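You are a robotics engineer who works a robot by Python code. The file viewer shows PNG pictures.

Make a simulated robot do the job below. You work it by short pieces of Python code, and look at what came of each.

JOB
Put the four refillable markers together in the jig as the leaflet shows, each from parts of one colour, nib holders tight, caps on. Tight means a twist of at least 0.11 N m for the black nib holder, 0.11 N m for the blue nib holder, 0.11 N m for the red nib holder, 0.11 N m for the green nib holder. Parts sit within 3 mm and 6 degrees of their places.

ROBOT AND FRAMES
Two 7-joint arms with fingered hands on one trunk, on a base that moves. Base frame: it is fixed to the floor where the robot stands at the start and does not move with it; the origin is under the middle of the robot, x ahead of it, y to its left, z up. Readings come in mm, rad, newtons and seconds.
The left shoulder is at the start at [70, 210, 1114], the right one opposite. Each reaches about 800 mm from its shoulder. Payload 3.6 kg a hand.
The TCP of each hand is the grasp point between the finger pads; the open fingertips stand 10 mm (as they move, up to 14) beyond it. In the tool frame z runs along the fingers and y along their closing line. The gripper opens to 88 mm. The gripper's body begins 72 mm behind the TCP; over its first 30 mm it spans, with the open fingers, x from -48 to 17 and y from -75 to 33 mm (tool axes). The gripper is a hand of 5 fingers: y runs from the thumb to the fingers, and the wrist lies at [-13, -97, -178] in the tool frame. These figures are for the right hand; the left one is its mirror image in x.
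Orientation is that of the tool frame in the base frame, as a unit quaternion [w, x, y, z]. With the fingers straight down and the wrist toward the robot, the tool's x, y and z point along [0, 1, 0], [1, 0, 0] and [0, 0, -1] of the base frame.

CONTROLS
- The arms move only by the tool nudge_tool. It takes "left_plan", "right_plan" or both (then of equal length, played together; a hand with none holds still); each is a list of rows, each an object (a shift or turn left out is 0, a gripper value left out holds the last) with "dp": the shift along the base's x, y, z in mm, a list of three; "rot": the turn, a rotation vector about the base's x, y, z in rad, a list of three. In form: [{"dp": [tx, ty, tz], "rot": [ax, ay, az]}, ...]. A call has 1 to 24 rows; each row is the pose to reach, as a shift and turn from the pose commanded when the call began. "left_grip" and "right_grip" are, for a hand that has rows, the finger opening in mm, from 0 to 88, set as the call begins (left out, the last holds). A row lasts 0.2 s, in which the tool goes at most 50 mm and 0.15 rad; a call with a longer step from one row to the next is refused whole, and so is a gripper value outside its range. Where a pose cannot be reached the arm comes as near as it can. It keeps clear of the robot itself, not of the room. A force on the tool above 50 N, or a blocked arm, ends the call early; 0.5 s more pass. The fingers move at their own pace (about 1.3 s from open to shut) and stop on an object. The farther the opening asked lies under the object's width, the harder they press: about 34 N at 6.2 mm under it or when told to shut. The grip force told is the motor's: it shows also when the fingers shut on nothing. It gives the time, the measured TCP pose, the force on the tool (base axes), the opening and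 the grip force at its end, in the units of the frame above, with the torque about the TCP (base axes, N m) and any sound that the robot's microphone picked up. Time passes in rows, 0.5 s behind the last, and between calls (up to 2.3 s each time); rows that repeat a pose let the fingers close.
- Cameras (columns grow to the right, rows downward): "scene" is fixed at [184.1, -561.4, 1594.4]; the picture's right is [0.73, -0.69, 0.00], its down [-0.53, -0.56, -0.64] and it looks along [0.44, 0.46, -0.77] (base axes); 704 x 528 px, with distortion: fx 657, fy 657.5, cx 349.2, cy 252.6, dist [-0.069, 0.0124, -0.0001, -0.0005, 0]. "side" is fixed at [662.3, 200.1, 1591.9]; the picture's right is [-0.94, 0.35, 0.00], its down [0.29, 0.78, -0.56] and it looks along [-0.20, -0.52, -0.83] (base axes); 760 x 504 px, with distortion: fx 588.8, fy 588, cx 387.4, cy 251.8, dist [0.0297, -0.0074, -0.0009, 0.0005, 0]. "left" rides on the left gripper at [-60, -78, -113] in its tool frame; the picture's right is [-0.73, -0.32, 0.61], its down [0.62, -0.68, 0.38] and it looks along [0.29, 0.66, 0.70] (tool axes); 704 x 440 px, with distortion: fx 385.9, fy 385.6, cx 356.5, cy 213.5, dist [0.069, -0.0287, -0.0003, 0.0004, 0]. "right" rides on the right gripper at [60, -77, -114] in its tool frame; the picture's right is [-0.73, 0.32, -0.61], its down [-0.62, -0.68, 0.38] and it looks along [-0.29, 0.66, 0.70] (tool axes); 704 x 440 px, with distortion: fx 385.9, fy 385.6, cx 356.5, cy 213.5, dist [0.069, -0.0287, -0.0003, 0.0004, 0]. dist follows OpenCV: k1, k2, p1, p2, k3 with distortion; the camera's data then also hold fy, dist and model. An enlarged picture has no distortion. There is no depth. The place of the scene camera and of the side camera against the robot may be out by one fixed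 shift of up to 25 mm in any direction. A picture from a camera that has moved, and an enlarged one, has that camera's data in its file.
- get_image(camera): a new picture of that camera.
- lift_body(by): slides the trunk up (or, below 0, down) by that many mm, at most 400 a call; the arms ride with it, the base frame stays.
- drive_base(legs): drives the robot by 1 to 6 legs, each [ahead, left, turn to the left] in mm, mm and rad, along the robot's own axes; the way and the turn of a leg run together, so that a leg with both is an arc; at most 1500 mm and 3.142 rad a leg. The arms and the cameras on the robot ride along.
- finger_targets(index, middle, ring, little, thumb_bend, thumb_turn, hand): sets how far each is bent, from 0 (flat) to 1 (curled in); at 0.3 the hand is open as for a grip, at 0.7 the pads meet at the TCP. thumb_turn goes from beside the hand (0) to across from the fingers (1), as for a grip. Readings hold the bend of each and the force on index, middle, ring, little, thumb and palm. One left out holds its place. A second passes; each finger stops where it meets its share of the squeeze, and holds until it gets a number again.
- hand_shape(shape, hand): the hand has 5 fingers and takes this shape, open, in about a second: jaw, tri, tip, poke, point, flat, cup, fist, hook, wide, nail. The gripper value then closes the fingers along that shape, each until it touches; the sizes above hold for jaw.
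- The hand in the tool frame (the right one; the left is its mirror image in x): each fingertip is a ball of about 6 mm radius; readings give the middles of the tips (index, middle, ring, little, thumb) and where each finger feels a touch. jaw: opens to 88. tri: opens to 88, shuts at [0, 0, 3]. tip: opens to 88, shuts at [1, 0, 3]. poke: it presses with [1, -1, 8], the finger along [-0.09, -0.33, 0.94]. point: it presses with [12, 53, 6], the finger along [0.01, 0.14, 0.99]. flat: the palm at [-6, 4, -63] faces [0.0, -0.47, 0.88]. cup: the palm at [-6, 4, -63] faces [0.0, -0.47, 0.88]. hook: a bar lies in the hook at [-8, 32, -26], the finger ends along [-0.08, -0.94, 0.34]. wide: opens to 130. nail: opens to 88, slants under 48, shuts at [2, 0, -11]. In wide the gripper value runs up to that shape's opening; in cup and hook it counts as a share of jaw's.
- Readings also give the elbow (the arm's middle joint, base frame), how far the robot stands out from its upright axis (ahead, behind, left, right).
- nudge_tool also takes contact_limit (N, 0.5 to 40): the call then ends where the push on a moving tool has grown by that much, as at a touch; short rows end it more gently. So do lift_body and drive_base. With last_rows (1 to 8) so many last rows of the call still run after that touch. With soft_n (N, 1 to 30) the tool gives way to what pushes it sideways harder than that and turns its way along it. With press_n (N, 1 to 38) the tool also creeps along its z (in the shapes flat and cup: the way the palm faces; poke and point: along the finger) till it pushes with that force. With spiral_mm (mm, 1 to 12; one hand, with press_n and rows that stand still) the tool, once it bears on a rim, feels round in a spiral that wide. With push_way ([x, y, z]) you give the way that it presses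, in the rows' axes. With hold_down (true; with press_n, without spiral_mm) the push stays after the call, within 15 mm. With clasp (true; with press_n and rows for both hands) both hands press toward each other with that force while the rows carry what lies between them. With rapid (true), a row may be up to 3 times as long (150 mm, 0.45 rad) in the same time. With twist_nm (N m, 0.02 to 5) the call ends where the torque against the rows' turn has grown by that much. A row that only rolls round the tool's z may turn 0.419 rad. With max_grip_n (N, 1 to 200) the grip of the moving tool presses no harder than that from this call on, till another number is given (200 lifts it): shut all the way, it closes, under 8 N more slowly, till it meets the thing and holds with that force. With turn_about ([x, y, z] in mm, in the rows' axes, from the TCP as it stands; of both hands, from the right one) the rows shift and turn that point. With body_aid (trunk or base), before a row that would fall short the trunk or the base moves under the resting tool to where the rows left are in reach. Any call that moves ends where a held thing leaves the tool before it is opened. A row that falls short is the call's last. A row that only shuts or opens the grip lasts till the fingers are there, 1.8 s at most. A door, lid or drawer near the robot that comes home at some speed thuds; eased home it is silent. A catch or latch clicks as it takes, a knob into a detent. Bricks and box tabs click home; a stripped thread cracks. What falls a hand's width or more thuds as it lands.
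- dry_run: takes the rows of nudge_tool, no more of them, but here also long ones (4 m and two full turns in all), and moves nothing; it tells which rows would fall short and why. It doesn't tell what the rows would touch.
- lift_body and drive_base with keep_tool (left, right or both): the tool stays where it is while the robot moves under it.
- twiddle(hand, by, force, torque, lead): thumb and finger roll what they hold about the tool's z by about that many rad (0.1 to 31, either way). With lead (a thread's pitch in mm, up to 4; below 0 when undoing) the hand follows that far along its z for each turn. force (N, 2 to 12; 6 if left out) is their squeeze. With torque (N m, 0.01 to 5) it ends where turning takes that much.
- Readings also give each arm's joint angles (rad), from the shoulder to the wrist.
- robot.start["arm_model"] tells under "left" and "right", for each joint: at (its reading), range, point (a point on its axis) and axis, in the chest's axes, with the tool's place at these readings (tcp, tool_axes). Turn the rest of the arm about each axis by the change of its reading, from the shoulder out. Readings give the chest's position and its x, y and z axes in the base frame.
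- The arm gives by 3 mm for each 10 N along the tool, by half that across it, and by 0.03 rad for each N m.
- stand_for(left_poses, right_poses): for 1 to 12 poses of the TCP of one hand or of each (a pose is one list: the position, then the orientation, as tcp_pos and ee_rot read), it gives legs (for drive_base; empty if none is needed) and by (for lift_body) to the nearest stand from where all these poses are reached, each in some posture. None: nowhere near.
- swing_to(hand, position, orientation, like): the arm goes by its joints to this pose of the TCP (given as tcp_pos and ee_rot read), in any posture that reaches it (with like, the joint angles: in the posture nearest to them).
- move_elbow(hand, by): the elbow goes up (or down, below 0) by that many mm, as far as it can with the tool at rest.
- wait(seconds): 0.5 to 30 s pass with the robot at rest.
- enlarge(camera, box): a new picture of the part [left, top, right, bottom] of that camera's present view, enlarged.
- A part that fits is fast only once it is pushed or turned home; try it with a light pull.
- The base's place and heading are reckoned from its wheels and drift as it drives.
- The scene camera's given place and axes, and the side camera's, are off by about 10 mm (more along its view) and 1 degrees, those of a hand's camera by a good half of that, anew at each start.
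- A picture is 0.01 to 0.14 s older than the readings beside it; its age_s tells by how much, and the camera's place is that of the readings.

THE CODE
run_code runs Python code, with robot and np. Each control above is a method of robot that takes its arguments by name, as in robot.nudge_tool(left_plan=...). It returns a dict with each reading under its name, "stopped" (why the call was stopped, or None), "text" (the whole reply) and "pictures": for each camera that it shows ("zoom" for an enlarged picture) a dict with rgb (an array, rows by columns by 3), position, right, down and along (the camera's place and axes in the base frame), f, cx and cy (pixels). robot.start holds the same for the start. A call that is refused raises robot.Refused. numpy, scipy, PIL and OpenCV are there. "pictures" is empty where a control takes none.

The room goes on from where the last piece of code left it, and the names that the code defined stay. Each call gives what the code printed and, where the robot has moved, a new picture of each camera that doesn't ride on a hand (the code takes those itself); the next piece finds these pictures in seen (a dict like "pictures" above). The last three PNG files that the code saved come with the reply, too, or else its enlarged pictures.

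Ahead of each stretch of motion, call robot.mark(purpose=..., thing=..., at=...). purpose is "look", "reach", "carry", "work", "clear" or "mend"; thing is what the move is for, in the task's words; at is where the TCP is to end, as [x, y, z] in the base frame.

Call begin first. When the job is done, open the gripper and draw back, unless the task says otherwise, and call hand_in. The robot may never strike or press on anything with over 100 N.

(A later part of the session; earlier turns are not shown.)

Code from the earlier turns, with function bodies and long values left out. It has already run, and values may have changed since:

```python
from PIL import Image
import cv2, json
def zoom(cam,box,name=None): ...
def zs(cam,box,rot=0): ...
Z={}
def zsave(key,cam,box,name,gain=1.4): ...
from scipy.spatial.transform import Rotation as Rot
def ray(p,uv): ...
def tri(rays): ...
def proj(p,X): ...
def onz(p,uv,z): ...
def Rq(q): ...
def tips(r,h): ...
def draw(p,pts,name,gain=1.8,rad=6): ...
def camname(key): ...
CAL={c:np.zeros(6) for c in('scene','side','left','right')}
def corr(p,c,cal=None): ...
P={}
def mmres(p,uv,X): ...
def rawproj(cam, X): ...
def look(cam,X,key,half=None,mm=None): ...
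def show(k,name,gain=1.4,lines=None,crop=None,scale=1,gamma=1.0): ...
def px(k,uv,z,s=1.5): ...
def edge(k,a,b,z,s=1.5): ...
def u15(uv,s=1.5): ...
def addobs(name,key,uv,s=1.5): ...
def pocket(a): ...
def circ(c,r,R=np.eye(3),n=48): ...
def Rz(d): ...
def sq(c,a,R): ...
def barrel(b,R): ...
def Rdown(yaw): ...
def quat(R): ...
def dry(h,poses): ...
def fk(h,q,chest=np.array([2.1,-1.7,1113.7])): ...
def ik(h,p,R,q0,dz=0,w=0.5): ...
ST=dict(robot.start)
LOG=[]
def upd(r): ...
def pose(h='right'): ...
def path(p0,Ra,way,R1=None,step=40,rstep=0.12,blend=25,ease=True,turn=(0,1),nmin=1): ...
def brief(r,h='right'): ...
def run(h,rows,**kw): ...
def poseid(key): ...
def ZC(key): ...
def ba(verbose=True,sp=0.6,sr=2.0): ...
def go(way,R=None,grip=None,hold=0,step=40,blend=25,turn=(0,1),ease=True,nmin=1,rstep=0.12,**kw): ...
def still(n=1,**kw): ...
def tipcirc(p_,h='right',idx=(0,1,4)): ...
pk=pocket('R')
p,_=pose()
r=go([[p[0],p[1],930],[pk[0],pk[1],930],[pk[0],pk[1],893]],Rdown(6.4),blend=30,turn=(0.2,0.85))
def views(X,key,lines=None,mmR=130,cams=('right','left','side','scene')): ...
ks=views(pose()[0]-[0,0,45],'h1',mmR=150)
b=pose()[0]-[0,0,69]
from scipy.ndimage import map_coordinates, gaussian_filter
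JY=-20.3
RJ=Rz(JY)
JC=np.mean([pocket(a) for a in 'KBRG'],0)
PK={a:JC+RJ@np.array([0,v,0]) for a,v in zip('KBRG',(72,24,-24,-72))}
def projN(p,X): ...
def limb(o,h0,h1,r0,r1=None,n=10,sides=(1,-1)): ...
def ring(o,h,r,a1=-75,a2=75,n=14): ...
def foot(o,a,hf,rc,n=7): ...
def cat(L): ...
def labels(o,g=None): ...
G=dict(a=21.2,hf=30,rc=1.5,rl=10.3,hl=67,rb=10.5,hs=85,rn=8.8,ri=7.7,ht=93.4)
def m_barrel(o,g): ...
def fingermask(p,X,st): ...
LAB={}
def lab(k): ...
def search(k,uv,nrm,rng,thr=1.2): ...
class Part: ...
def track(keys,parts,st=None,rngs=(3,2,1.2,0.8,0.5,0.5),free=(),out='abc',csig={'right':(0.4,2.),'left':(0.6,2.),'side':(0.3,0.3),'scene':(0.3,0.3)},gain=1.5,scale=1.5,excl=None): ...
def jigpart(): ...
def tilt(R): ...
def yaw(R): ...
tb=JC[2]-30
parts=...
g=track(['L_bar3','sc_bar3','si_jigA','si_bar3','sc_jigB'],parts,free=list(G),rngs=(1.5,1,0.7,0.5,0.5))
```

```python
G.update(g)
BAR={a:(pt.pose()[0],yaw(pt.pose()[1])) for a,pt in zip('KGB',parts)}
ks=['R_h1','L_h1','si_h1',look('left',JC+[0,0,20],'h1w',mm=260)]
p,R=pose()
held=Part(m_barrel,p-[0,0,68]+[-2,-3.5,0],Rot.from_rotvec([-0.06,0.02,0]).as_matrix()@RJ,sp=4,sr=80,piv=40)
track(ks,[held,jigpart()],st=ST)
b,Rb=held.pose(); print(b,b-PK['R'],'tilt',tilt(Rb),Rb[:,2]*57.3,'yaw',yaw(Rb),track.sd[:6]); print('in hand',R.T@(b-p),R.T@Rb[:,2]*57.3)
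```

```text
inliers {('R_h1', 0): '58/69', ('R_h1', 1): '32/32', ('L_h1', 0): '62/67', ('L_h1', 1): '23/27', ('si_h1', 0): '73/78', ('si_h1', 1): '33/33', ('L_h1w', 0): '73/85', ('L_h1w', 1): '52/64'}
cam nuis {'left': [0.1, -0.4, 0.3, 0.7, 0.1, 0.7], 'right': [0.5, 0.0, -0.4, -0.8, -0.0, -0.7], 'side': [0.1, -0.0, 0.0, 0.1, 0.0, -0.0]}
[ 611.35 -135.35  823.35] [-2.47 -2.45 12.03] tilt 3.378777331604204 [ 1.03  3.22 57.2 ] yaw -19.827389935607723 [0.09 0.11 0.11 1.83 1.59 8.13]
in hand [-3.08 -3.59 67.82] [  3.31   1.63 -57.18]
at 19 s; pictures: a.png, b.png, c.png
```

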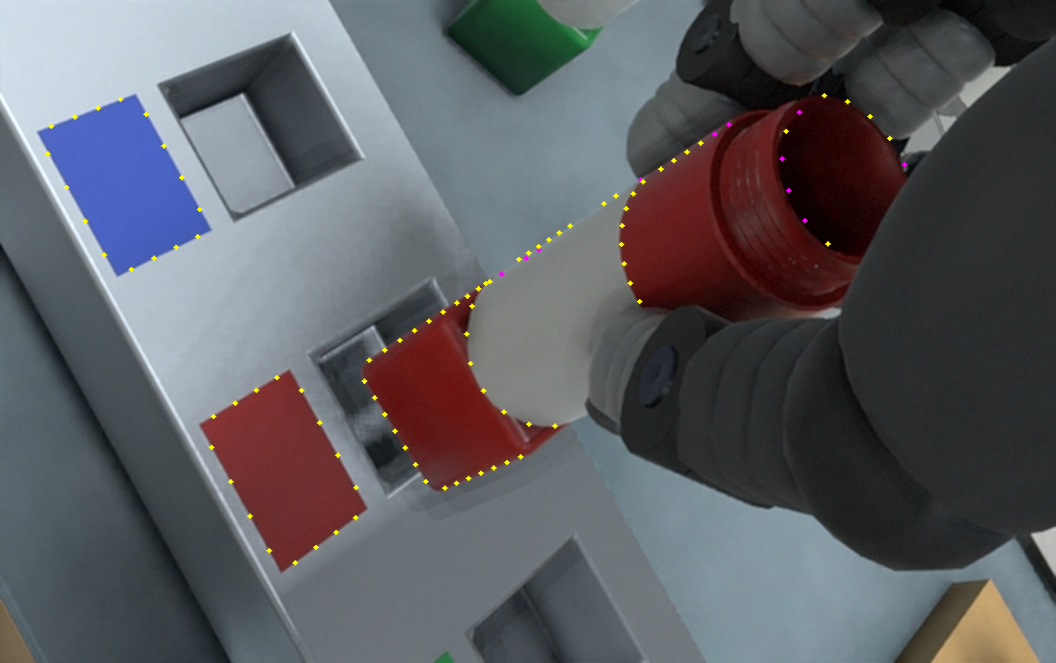

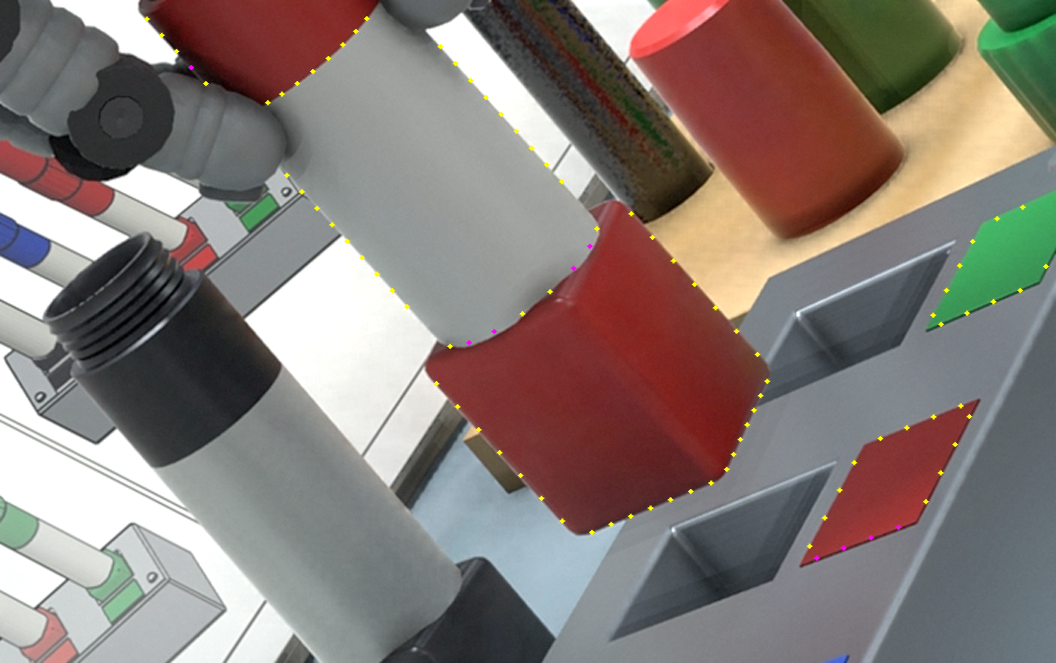

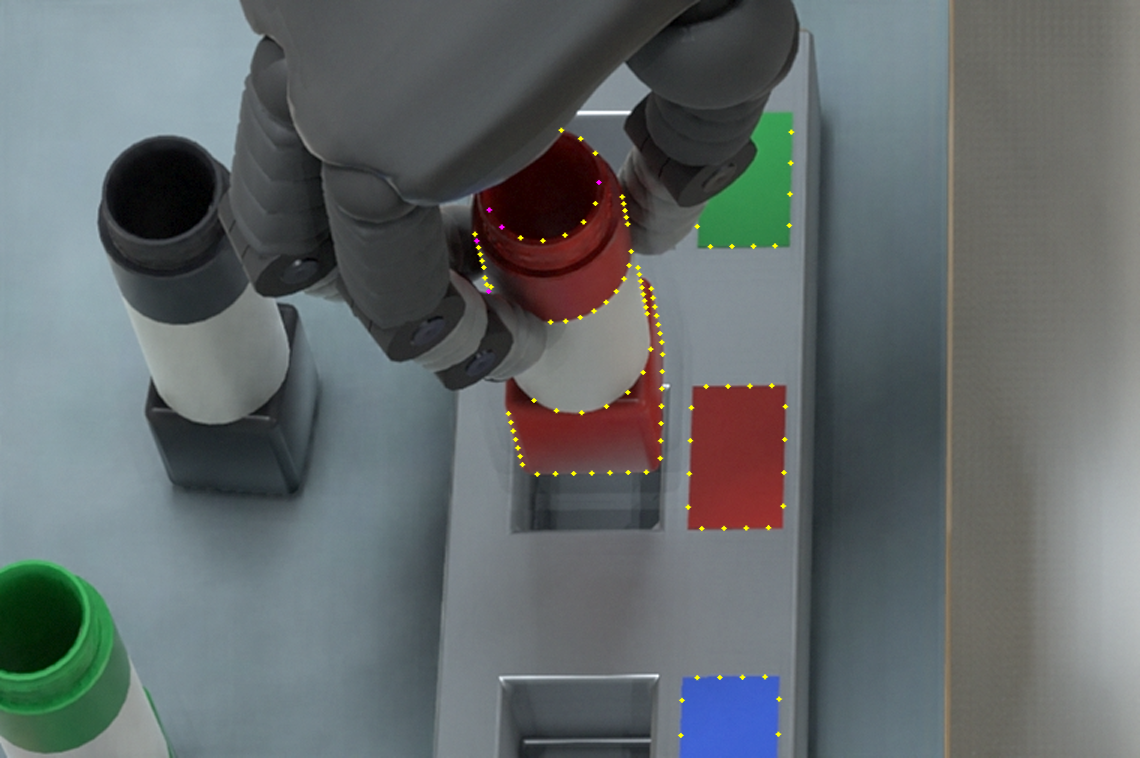

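```python
def place_pose(b,Rb,bt,Rt):
    """TCP pose that brings the held part from (b,Rb) to (bt,Rt)"""
    p,R=pose(); D=Rt@Rb.T; return bt+D@(p-b),D@R
def inhand(b,Rb): p,R=pose(); return R.T@(b-p),R.T@Rb
def fromhand(ih): p,R=pose(); return p+R@ih[0],R@ih[1]
IH=inhand(b,Rb)
pt_,Rt_=place_pose(b,Rb,PK['R']+[0,0,2.5],RJ)
r=go(pt_,Rt_,nmin=3)
def fit_barrel(key,a,w=True):
    b,Rb=fromhand(IH); X=b+[0,0,22]
    ks=[look('right',X,key,mm=150),look('left',X,key),look('side',X,key),look('left',JC+[0,0,20],key+'w',mm=260)]
    held=Part(m_barrel,b,Rb,sp=4,sr=80,piv=40); track(ks,[held,jigpart()],st=ST)
    b,Rb=held.pose(); p,R=pose(); print('foot - pocket',b-PK[a],'lean',Rb[:2,2]*57.3,'yaw',round(yaw(Rb),1),'| in hand',R.T@(b-p),R.T@Rb[:,2]*57.3); return b,Rb
b,Rb=fit_barrel('h2','R')
```

```text
t 20.0 stop: None | p [614.2, -134.2, 881.9] F [0.1, -0.7, -0.9] T [0.01, -0.02, 0.0] gap 14.4 grip 12.5 ff [8.0, 5.3, 0.0, 0.0, 10.7, 0.0]
   rows 3 err [-1.34 -0.62  0.11] rot err mrad [-5.33 -3.   -0.3 ]
inliers {('R_h2', 0): '59/60', ('R_h2', 1): '33/33', ('L_h2', 0): '61/67', ('L_h2', 1): '33/37', ('si_h2', 0): '79/82', ('si_h2', 1): '32/32', ('L_h2w', 0): '78/88', ('L_h2w', 1): '52/63'}
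cam nuis {'left': [-0.1, -0.5, 0.1, 0.8, 0.4, 0.3], 'right': [-0.1, -0.0, -0.2, -0.2, -1.9, -0.2], 'side': [0.1, -0.0, 0.0, 0.1, 0.1, -0.0]}
foot - pocket [ 0.69 -2.15  3.32] lean [-0.81  0.36] yaw -22.0 | in hand [-4.39 -1.86 67.09] [  3.43   1.   -57.19]
at 20 s; pictures: scene, side, a.png, b.png, c.png
```

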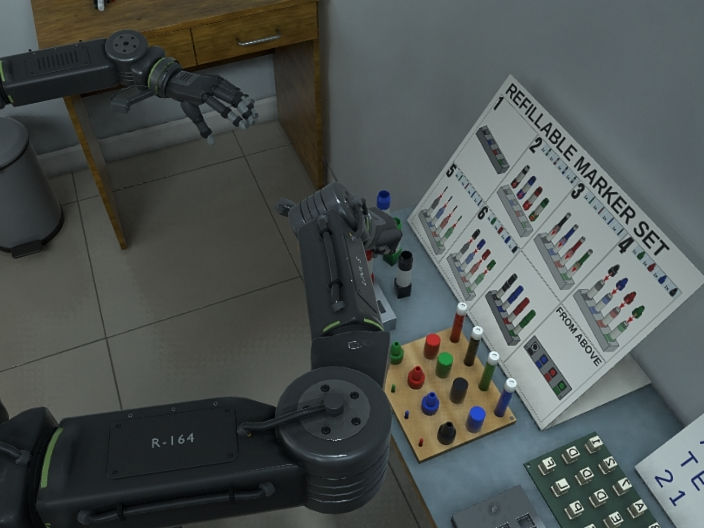

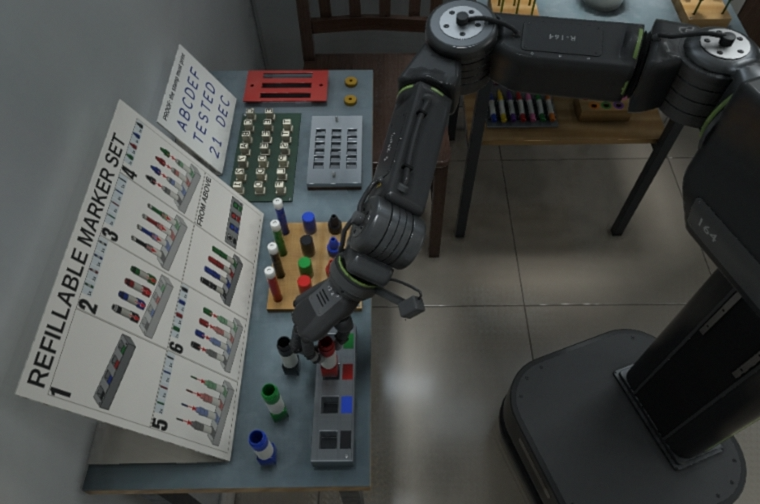

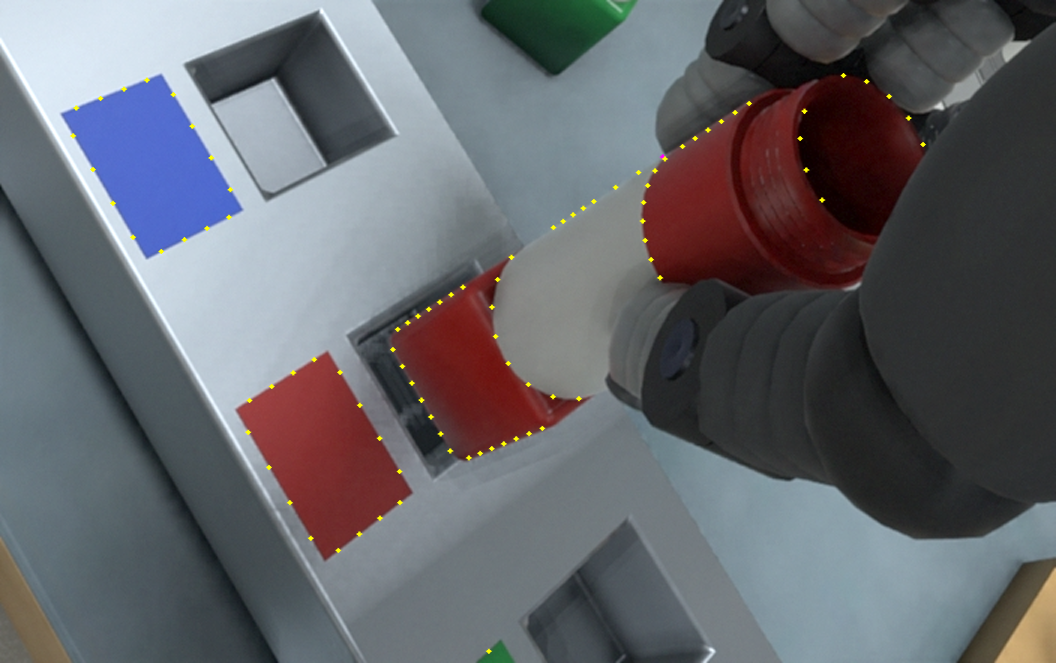

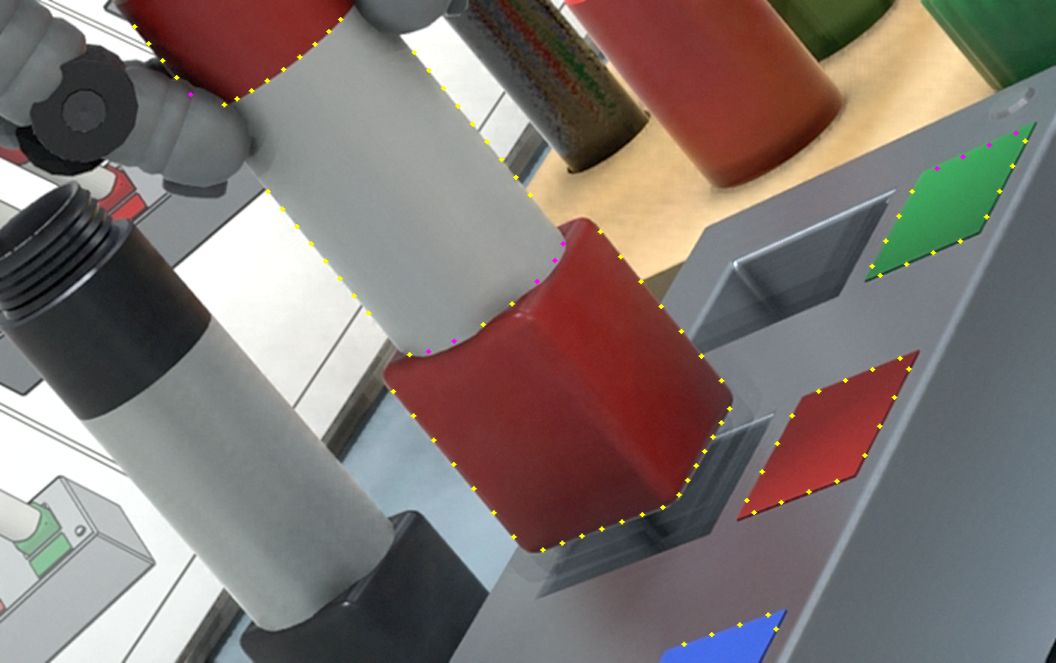

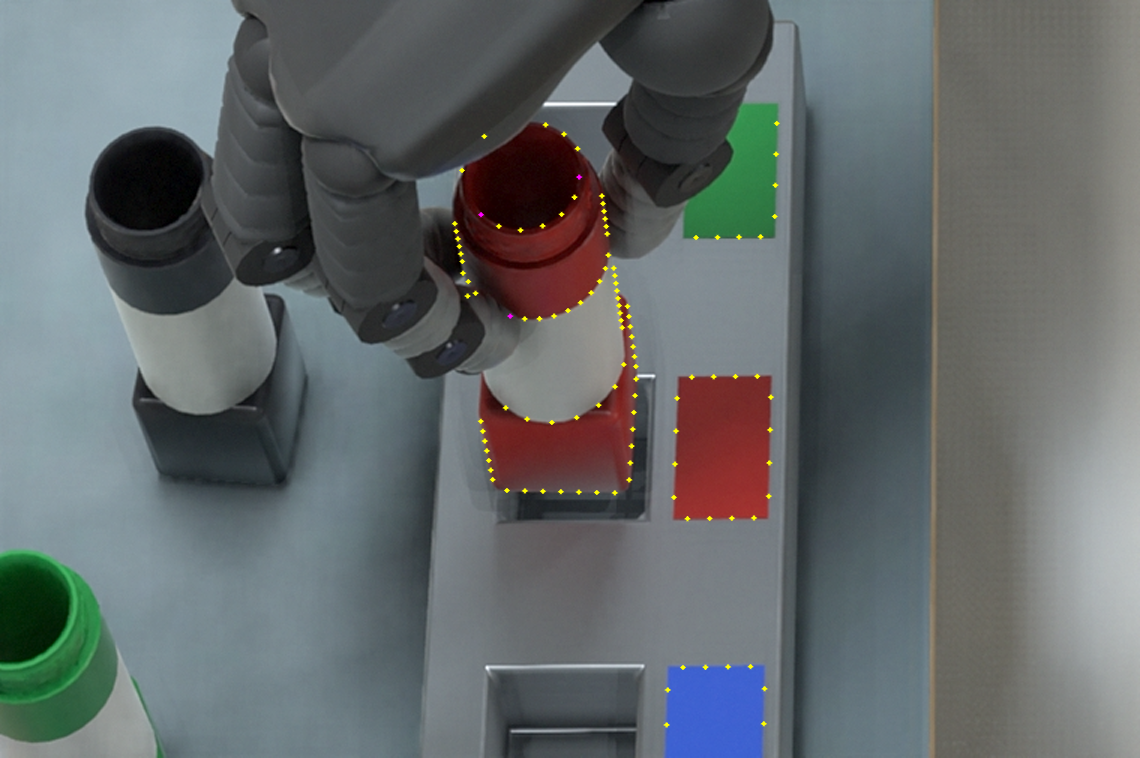

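```python
for l in LOG[-3:]: print(l['right_fingertips'],l.get('right_touch'),l['right_bend'],l['right_finger forces'])
IH=inhand(b,Rb)
b,Rb=fit_barrel('h3','R')
print(Z['R_h2']['position'],Z['R_h3']['position'])
```

```text
[[7.3, 12.1, 2.6], [-7.4, 13.0, 2.4], [-21.3, -5.1, -54.3], [-30.9, -5.4, -59.1], [-0.2, -14.5, 2.1]] [[5.6, 9.8, 2.9], [-5.0, 9.8, 3.0], None, None, [-0.2, -11.0, 3.0]] [0.64, 0.64, 1.0, 1.0, 0.62, 1.0] [6.5, 4.1, 0.0, 0.1, 9.7, 0.1]
[[8.5, 11.9, 3.4], [-8.6, 12.0, 3.7], [-21.2, -4.3, -55.1], [-30.9, -5.4, -59.1], [-0.2, -14.5, 2.1]] [[6.2, 9.3, 3.1], [-6.0, 9.0, 3.5], None, None, [-0.4, -11.5, 2.3]] [0.64, 0.65, 1.0, 1.0, 0.62, 1.0] [7.3, 4.3, 0.1, 0.1, 11.2, 0.0]
[[7.5, 12.7, 4.2], [-8.6, 12.0, 3.7], [-21.2, -4.3, -55.1], [-30.9, -5.4, -59.1], [-1.5, -14.9, 2.0]] [[5.1, 7.8, 3.1], [-6.1, 8.8, 3.4], None, None, [0.0, -11.0, 1.7]] [0.65, 0.65, 1.0, 1.0, 0.62, 1.0] [8.0, 5.3, 0.0, 0.0, 10.7, 0.0]
inliers {('R_h3', 0): '58/59', ('R_h3', 1): '32/32', ('L_h3', 0): '61/67', ('L_h3', 1): '33/37', ('si_h3', 0): '77/83', ('si_h3', 1): '32/32', ('L_h3w', 0): '77/87', ('L_h3w', 1): '52/63'}
cam nuis {'left': [-0.0, -0.5, 0.1, 0.9, 0.3, 0.3], 'right': [-0.1, 0.0, -0.2, -0.1, -1.9, -0.1], 'side': [0.1, -0.0, 0.0, 0.1, 0.1, -0.0]}
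foot - pocket [ 0.69 -2.16  3.33] lean [-0.83  0.38] yaw -22.1 | in hand [-4.39 -1.86 67.08] [  3.46   0.98 -57.19]
[528.4 -89.2 996.3] [528.4 -89.2 996.3]
at 20 s; pictures: a.png, b.png, c.png
```

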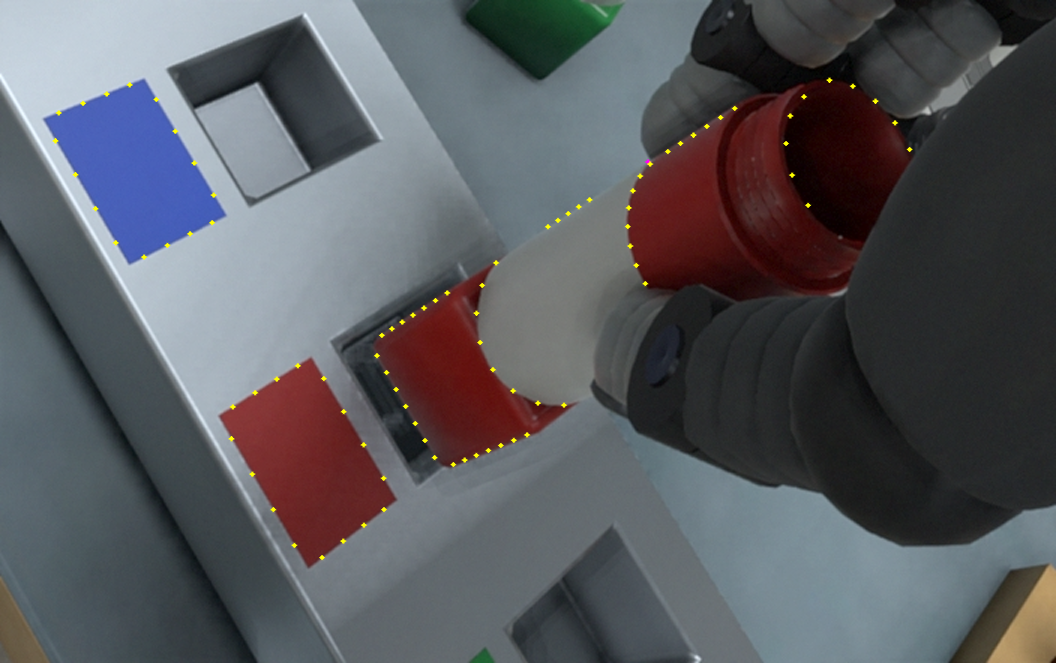

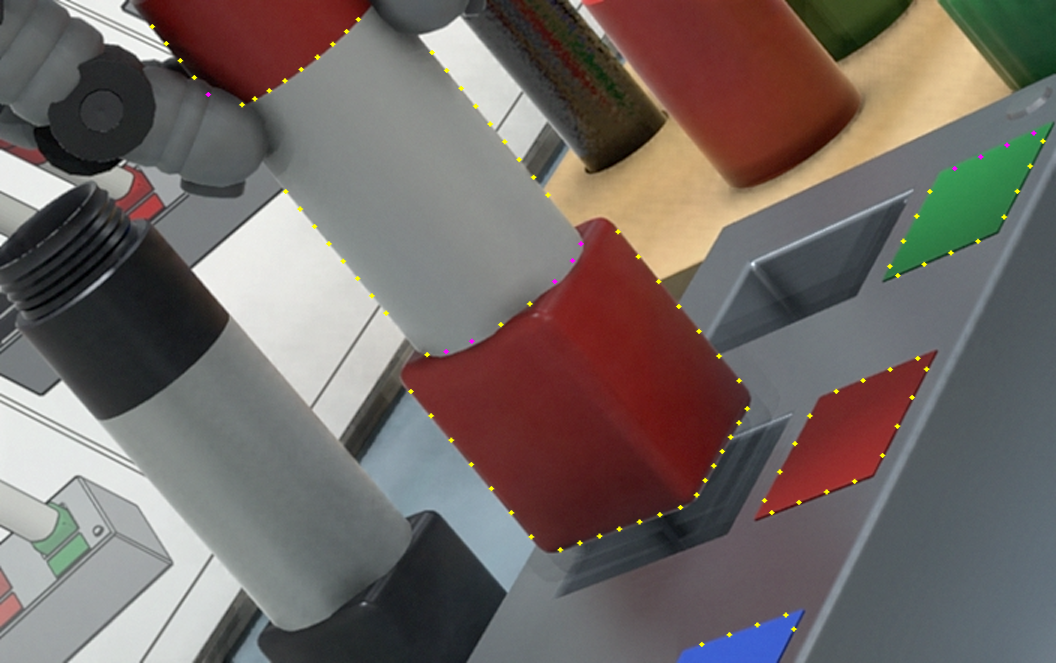

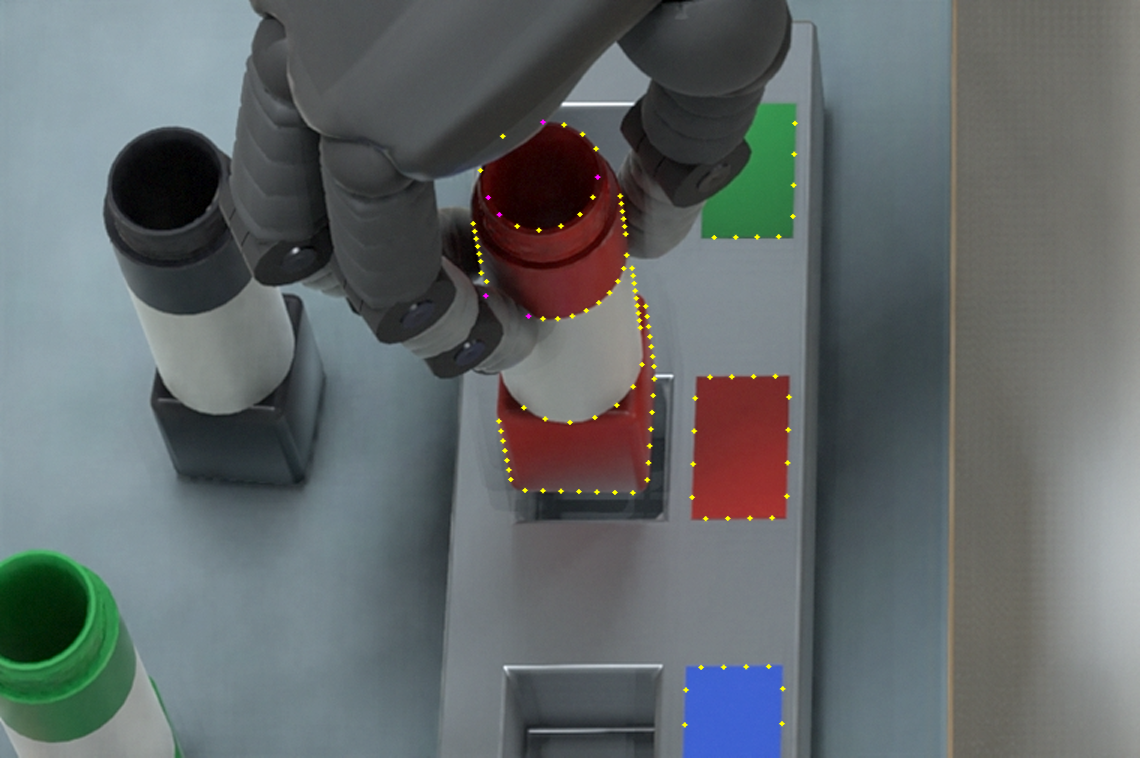

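```python
def warp(k,kref):
    a,b_=Z[k],Z[kref]; s=b_['f']/a['f']; M=np.array([[s,0,b_['cx']-s*a['cx']],[0,s,b_['cy']-s*a['cy']]]); return cv2.warpAffine(a['rgb'],M,(704,442))
A=Z['R_h1']['rgb'];B=warp('R_h2','R_h1')
g1=cv2.cvtColor(A,cv2.COLOR_RGB2GRAY);g2=cv2.cvtColor(B,cv2.COLOR_RGB2GRAY)
im=np.dstack([g1,g2,g2]).astype(float); im=(255*np.clip(im/255*2,0,1)**.7).astype(np.uint8); Image.fromarray(cv2.resize(im,None,fx=1.5,fy=1.5)).save('a.png')
for l,k in ((LOG[-2],'R_h1'),(LOG[-1],'R_h2'),(LOG[-3],'R_g2'),(LOG[-4],'R_g1')):
    R=Rq(l['right_ee_rot']); print(R.T@(Z[k]['position']-np.array(l['right_tcp_pos'])),(R.T@Z[k]['along']).round(4).tolist())
```

```text
[  61.31  -78.38 -112.11] [-0.2923, 0.655, 0.6969]
[  59.46  -77.24 -113.9 ] [-0.2891, 0.6566, 0.6965]
[  59.65  -78.86 -111.09] [-0.2902, 0.6576, 0.6952]
[  59.95  -78.23 -113.39] [-0.2904, 0.6566, 0.6961]
at 20 s; pictures: a.png
```

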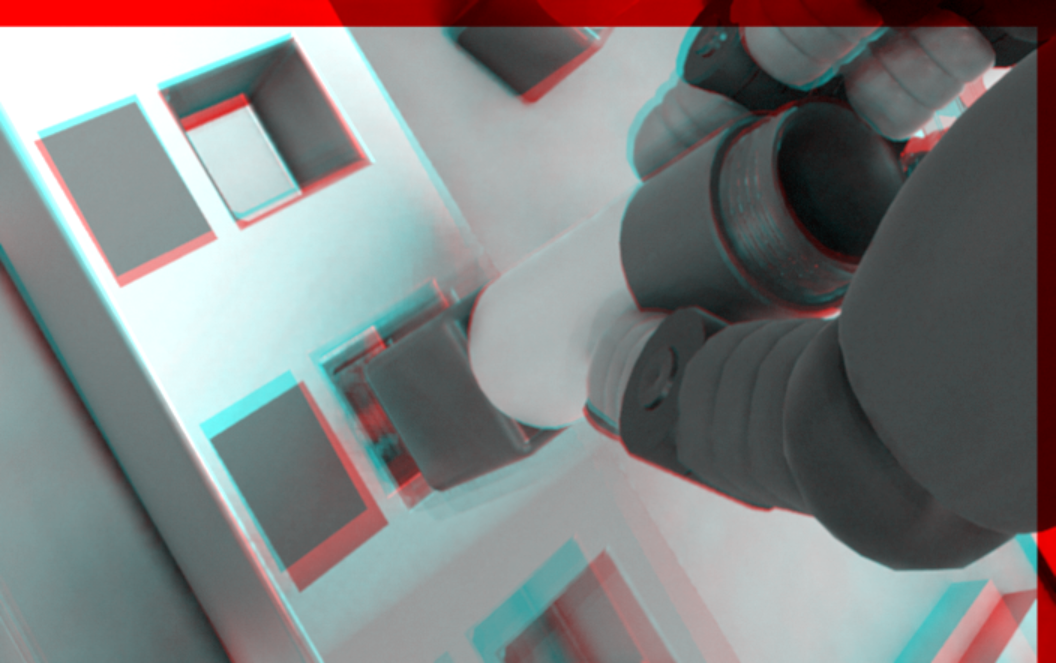

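```python
r=robot.get_image(camera='right'); print([k for k in r])
def camR(p):
    U,_,Vt=np.linalg.svd(np.array([p['right'],p['down'],p['along']],float).T); return U@Vt
sam=[(robot.start,'R_tray'),(LOG[2],'R_barR2'),(LOG[3],'R_g1'),(LOG[4],'R_g2'),(LOG[5],'R_h1'),(LOG[6],'R_h2')]
rs=Rot.from_matrix([Rq(l['right_ee_rot']).T@camR(Z[k]) for l,k in sam]); RTC=rs.mean().as_matrix(); print((rs*rs.mean().inv()).as_rotvec()*1000); print(RTC.T.round(4).tolist())
TTC=np.array([60,-77.4,-113.7])
def campose():
    p=robot.get_image(camera='right')['pictures']['right']; R=camR(p)@RTC.T; return np.array(p['position'])-R@TTC,R
PS={}
def pose(h='right'):
    if h=='left': return np.array(ST[h+'_tcp_pos'],float),Rq(ST[h+'_ee_rot'])
    if PS.get('n')!=len(LOG): PS['n']=len(LOG); PS['v']=campose()
    return PS['v'][0].copy(),PS['v'][1].copy()
print(pose()[0],ST['right_tcp_pos'])
IH=inhand(b,Rb)
p1,R1=place_pose(b,Rb,PK['R']+[0,0,2.3],RJ)
p,R=pose(); rv=Rot.from_matrix(R1@R.T).as_rotvec().tolist()
rows=[{'dp':(p1-p+[0,0,-d]).tolist(),'rot':rv} for d in (0,1,3,7,12,17,22,26,29)]
r=run('right',rows,contact_limit=5); print(pose()[0],p1)
b,Rb=fit_barrel('h4','R')
```

```text
['stopped', 'text', 'taken', 'pictures']
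[[ 0.24 -1.5   0.4 ]
 [-1.06  0.15 -3.06]
 [-0.24  1.07  1.3 ]
 [-1.5   0.79  0.63]
 [ 1.73 -0.78  2.25]
 [ 0.82  0.26 -1.52]]
[[-0.7262, 0.3225, -0.6072], [-0.6232, -0.6816, 0.3833], [-0.2903, 0.6568, 0.6959]]
[ 614.39 -134.58  882.  ] [614.2, -134.2, 881.9]
t 22.8 stop: stopped in row 9 (right hand): the force on the tool changed by as much as was asked; the commanded pose now lies on the row's line, as far along as the tool got | p [615.2, -133.2, 854.9] F [-0.6, 0.7, 2.7] T [-0.04, 0.03, -0.01] gap 14.4 grip 11.9 ff [9.4, 5.6, 0.0, 0.0, 12.3, 0.0]
[ 615.59 -133.37  854.46] [ 614.68 -132.85  880.97]
inliers {('R_h4', 0): '45/47', ('R_h4', 1): '32/32', ('L_h4', 0): '42/47', ('L_h4', 1): '36/40', ('si_h4', 0): '61/67', ('si_h4', 1): '34/34', ('L_h4w', 0): '58/67', ('L_h4w', 1): '52/64'}
cam nuis {'left': [0.2, -0.4, 0.5, 0.8, 0.3, 0.7], 'right': [-0.4, -0.2, -0.3, 0.5, -2.3, 0.4], 'side': [0.1, -0.0, 0.0, 0.0, 0.1, -0.0]}
foot - pocket [  0.19   0.14 -23.68] lean [ 0.15 -0.06] yaw -19.1 | in hand [-3.8  -2.45 66.68] [  3.88   0.97 -57.16]
at 23 s; pictures: scene, side, a.png, b.png, c.png
```

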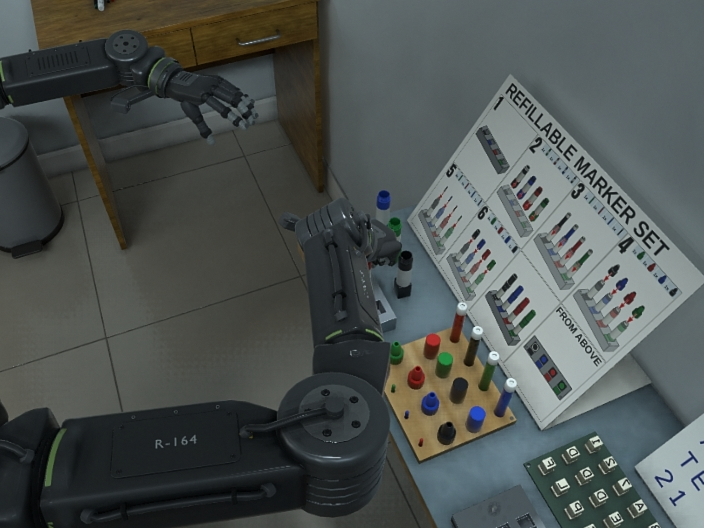

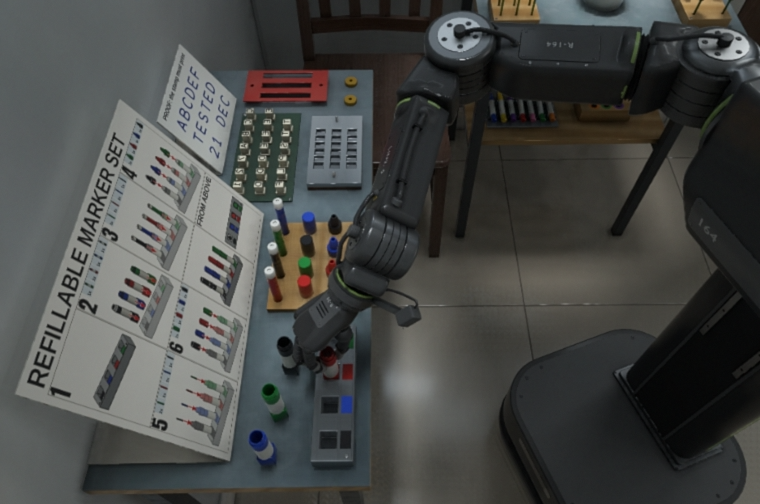

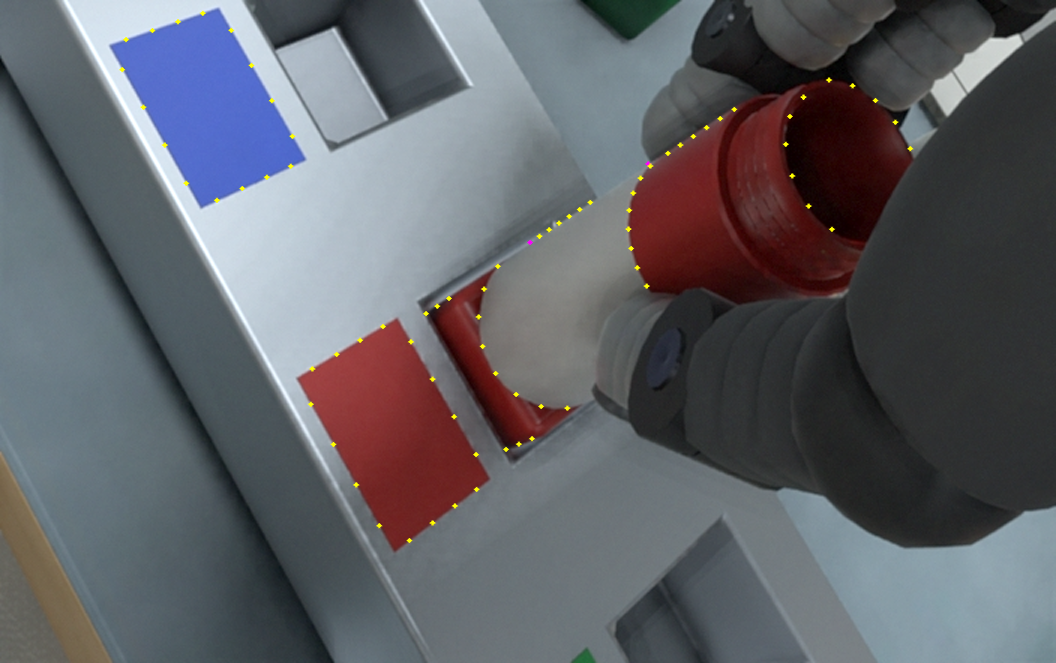

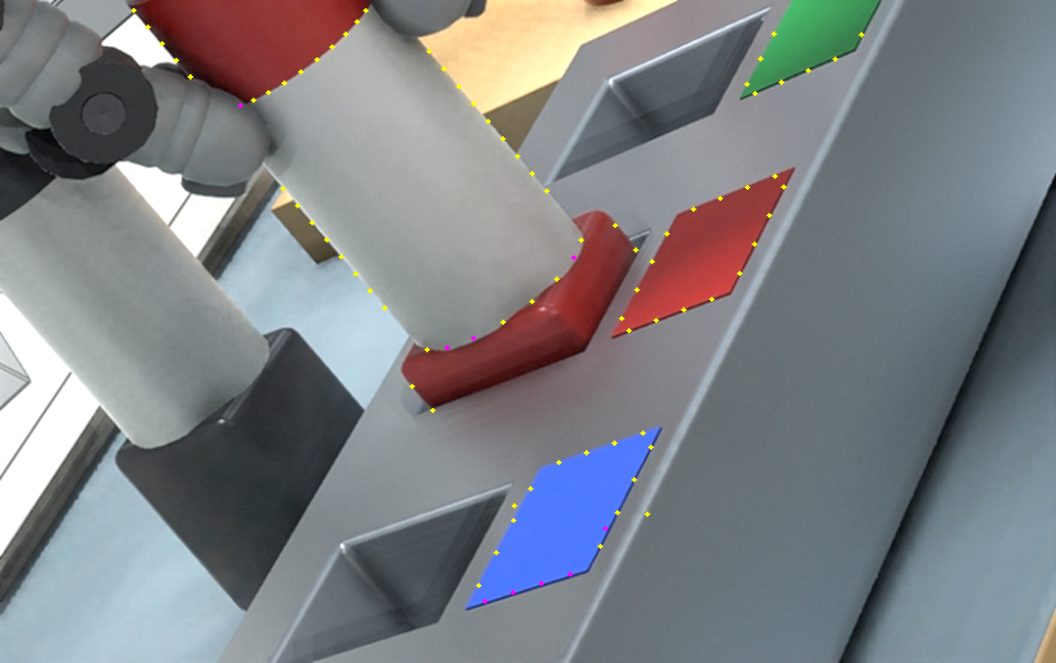

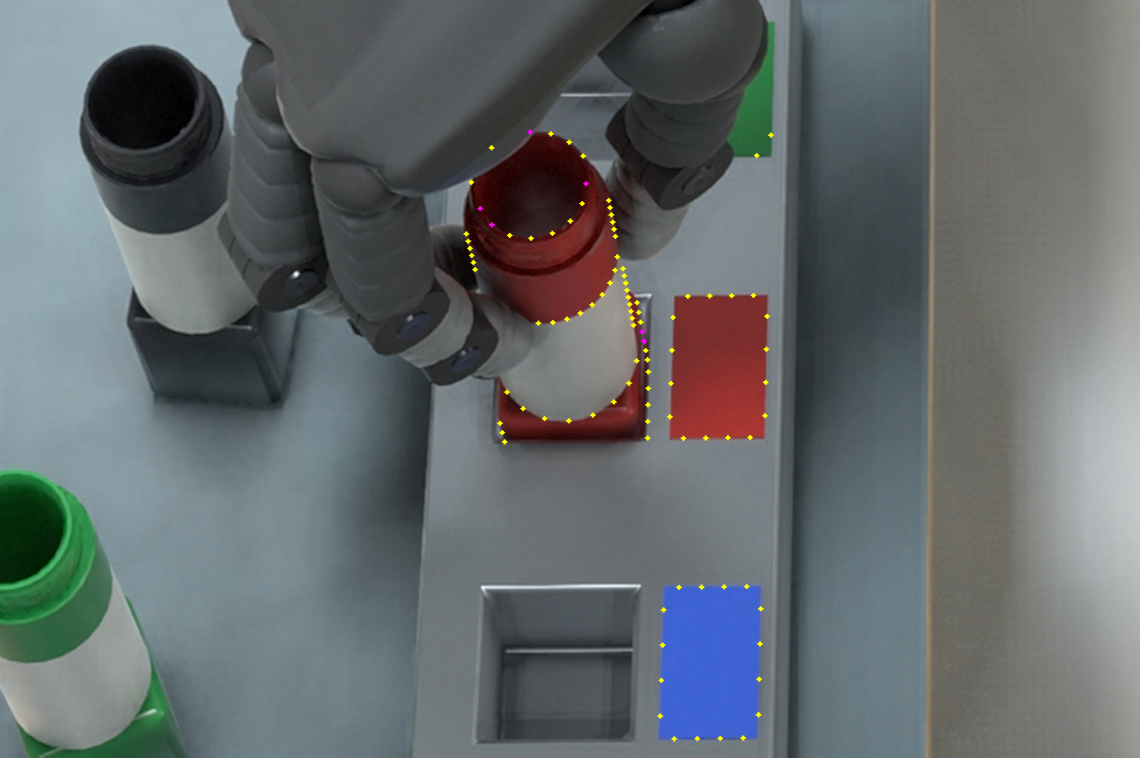

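```python
x,e=tri([ray(ZC('R_h1'),u15((244,92))),ray(ZC('sc_jigA'),u15((653,471))),ray(ZC('L_jig'),(264,283))]); print(RJ.T@(x-PK['B']),e)
x,e=tri([ray(ZC('R_h1'),u15((244,92))),ray(ZC('sc_jigA'),u15((653,471)))]); print(RJ.T@(x-PK['B']),e)
for d in (24,25,26): print(d,RJ.T@(px('si_h4',(504,650),PK['B'][2]-d)-PK['B']),RJ.T@(px('R_h1',(244,92),PK['B'][2]-d)-PK['B']),RJ.T@(px('sc_jigA',(653,471),PK['B'][2]-d)-PK['B']))
```

```text
[ 11.16  10.41 -23.21] [0.17867790348651583, 0.2547622440880948, 0.419639309462653]
[ 10.99  10.5  -23.33] [0.0582838971161588, 0.05828389711652504]
24 [ 11.2  -10.64 -24.  ] [ 11.38  10.65 -24.  ] [ 11.16  10.96 -24.  ]
25 [ 11.31 -10.99 -25.  ] [ 11.88  10.85 -25.  ] [ 11.49  11.69 -25.  ]
26 [ 11.42 -11.35 -26.  ] [ 12.37  11.04 -26.  ] [ 11.82  12.43 -26.  ]
at 23 s; pictures: none, as the robot has not moved
```

```python
def refine_pose(k):
    p=Z[k]; q=corr(p,'right',{'right':CAL['right']+track.nu['right']}); Rn=camR(q)@Rot.from_rotvec(-CAL['right'][3:]/1000).as_matrix(); On=q['position']-Rn@CAL['right'][:3]
    R=Rn@RTC.T; PS['n']=len(LOG); PS['v']=(On-R@TTC,R)
refine_pose('R_h4'); p,R=pose(); print('grip centre in hand',R.T@(b+Rb[:,2]*64-p))
GC=R.T@(b+Rb[:,2]*64-p); GC[2]=0
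def go2(way,R=None,grip=None,pre=0,hold=0,step=40,blend=25,turn=(0,1),nmin=1,**kw):
    p,Ra=pose(); rows=[{'dp':[0,0,0]}]*pre+path(p,Ra,way,R,step=step,blend=blend,turn=turn,nmin=nmin); rows+=[rows[-1]]*hold
    assert len(rows)<=24,len(rows)
    if grip is not None: kw['right_grip']=grip
    r=run('right',rows,**kw); p2,R2=pose(); print('   rows',len(rows),'err',p2-way[-1],'rot err mrad',1000*Rot.from_matrix(R2@(Ra if R is None else R).T).as_rotvec()); return r
def barrel_grasp(a,hy): R=Rdown(hy); return BAR[a][0]+[0,0,67]-R@GC,R
def check_barrel(a,key):
    b0,y0=BAR[a]; X=b0+[0,0,55]; ks=[look('right',X,key,mm=170),look('side',X,key)]
    pt=Part(m_barrel,b0,Rz(y0),sp=0.3,sr=(1,1,10)); track(ks,[pt],st=ST,rngs=(2,1.2,.8,.5),csig={'right':(0.7,2.),'side':(.3,.3)}); refine_pose(ks[0]); p,R=pose()
    print('barrel in hand',R.T@(pt.at(64)-p),'wanted',GC); return pt
robot.mark(purpose='clear',thing='red barrel',at=[float(p[0]),float(p[1]),905])
r=go2([p+[0,0,48]],Rdown(4),grip=40,pre=2,turn=(.4,1),step=30)
pg,Rg=barrel_grasp('K',0); p,_=pose()
robot.mark(purpose='reach',thing='black barrel',at=pg.tolist())
r=go2([[pg[0],pg[1],p[2]],pg],Rg,turn=(0,.6),blend=14,step=25)
pt=check_barrel('K','g3')
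```

```text
grip centre in hand [-0.27 -1.12  2.65]
t 25.2 stop: None | p [614.9, -131.5, 902.4] F [-0.2, -0.1, 0.0] T [0.02, 0.01, -0.01] gap 40.2 grip 0.0 ff [0.1, 0.1, 0.1, 0.0, 0.0, 0.0]
   rows 4 err [ 1.03  0.56 -1.51] rot err mrad [-6.49  1.69 -4.31]
t 27.1 stop: None | p [662.3, -170.1, 848.9] F [1.2, 0.1, -0.6] T [0.01, -0.08, 0.03] gap 40.2 grip 0.1 ff [0.1, 0.0, 0.0, 0.0, 0.1, 0.0]
   rows 7 err [-2.06  0.29  0.82] rot err mrad [-3.3  -4.99  7.8 ]
inliers {('R_g3', 0): '68/78', ('si_g3', 0): '74/89'}
cam nuis {'right': [0.3, 0.1, -0.2, 0.0, 0.3, 0.1], 'side': [0.0, -0.0, 0.0, 0.0, 0.0, 0.0]}
barrel in hand [-0.21  1.11  4.19] wanted [-0.27 -1.12  0.  ]
at 27 s; pictures: scene, side, a.png, b.png
```

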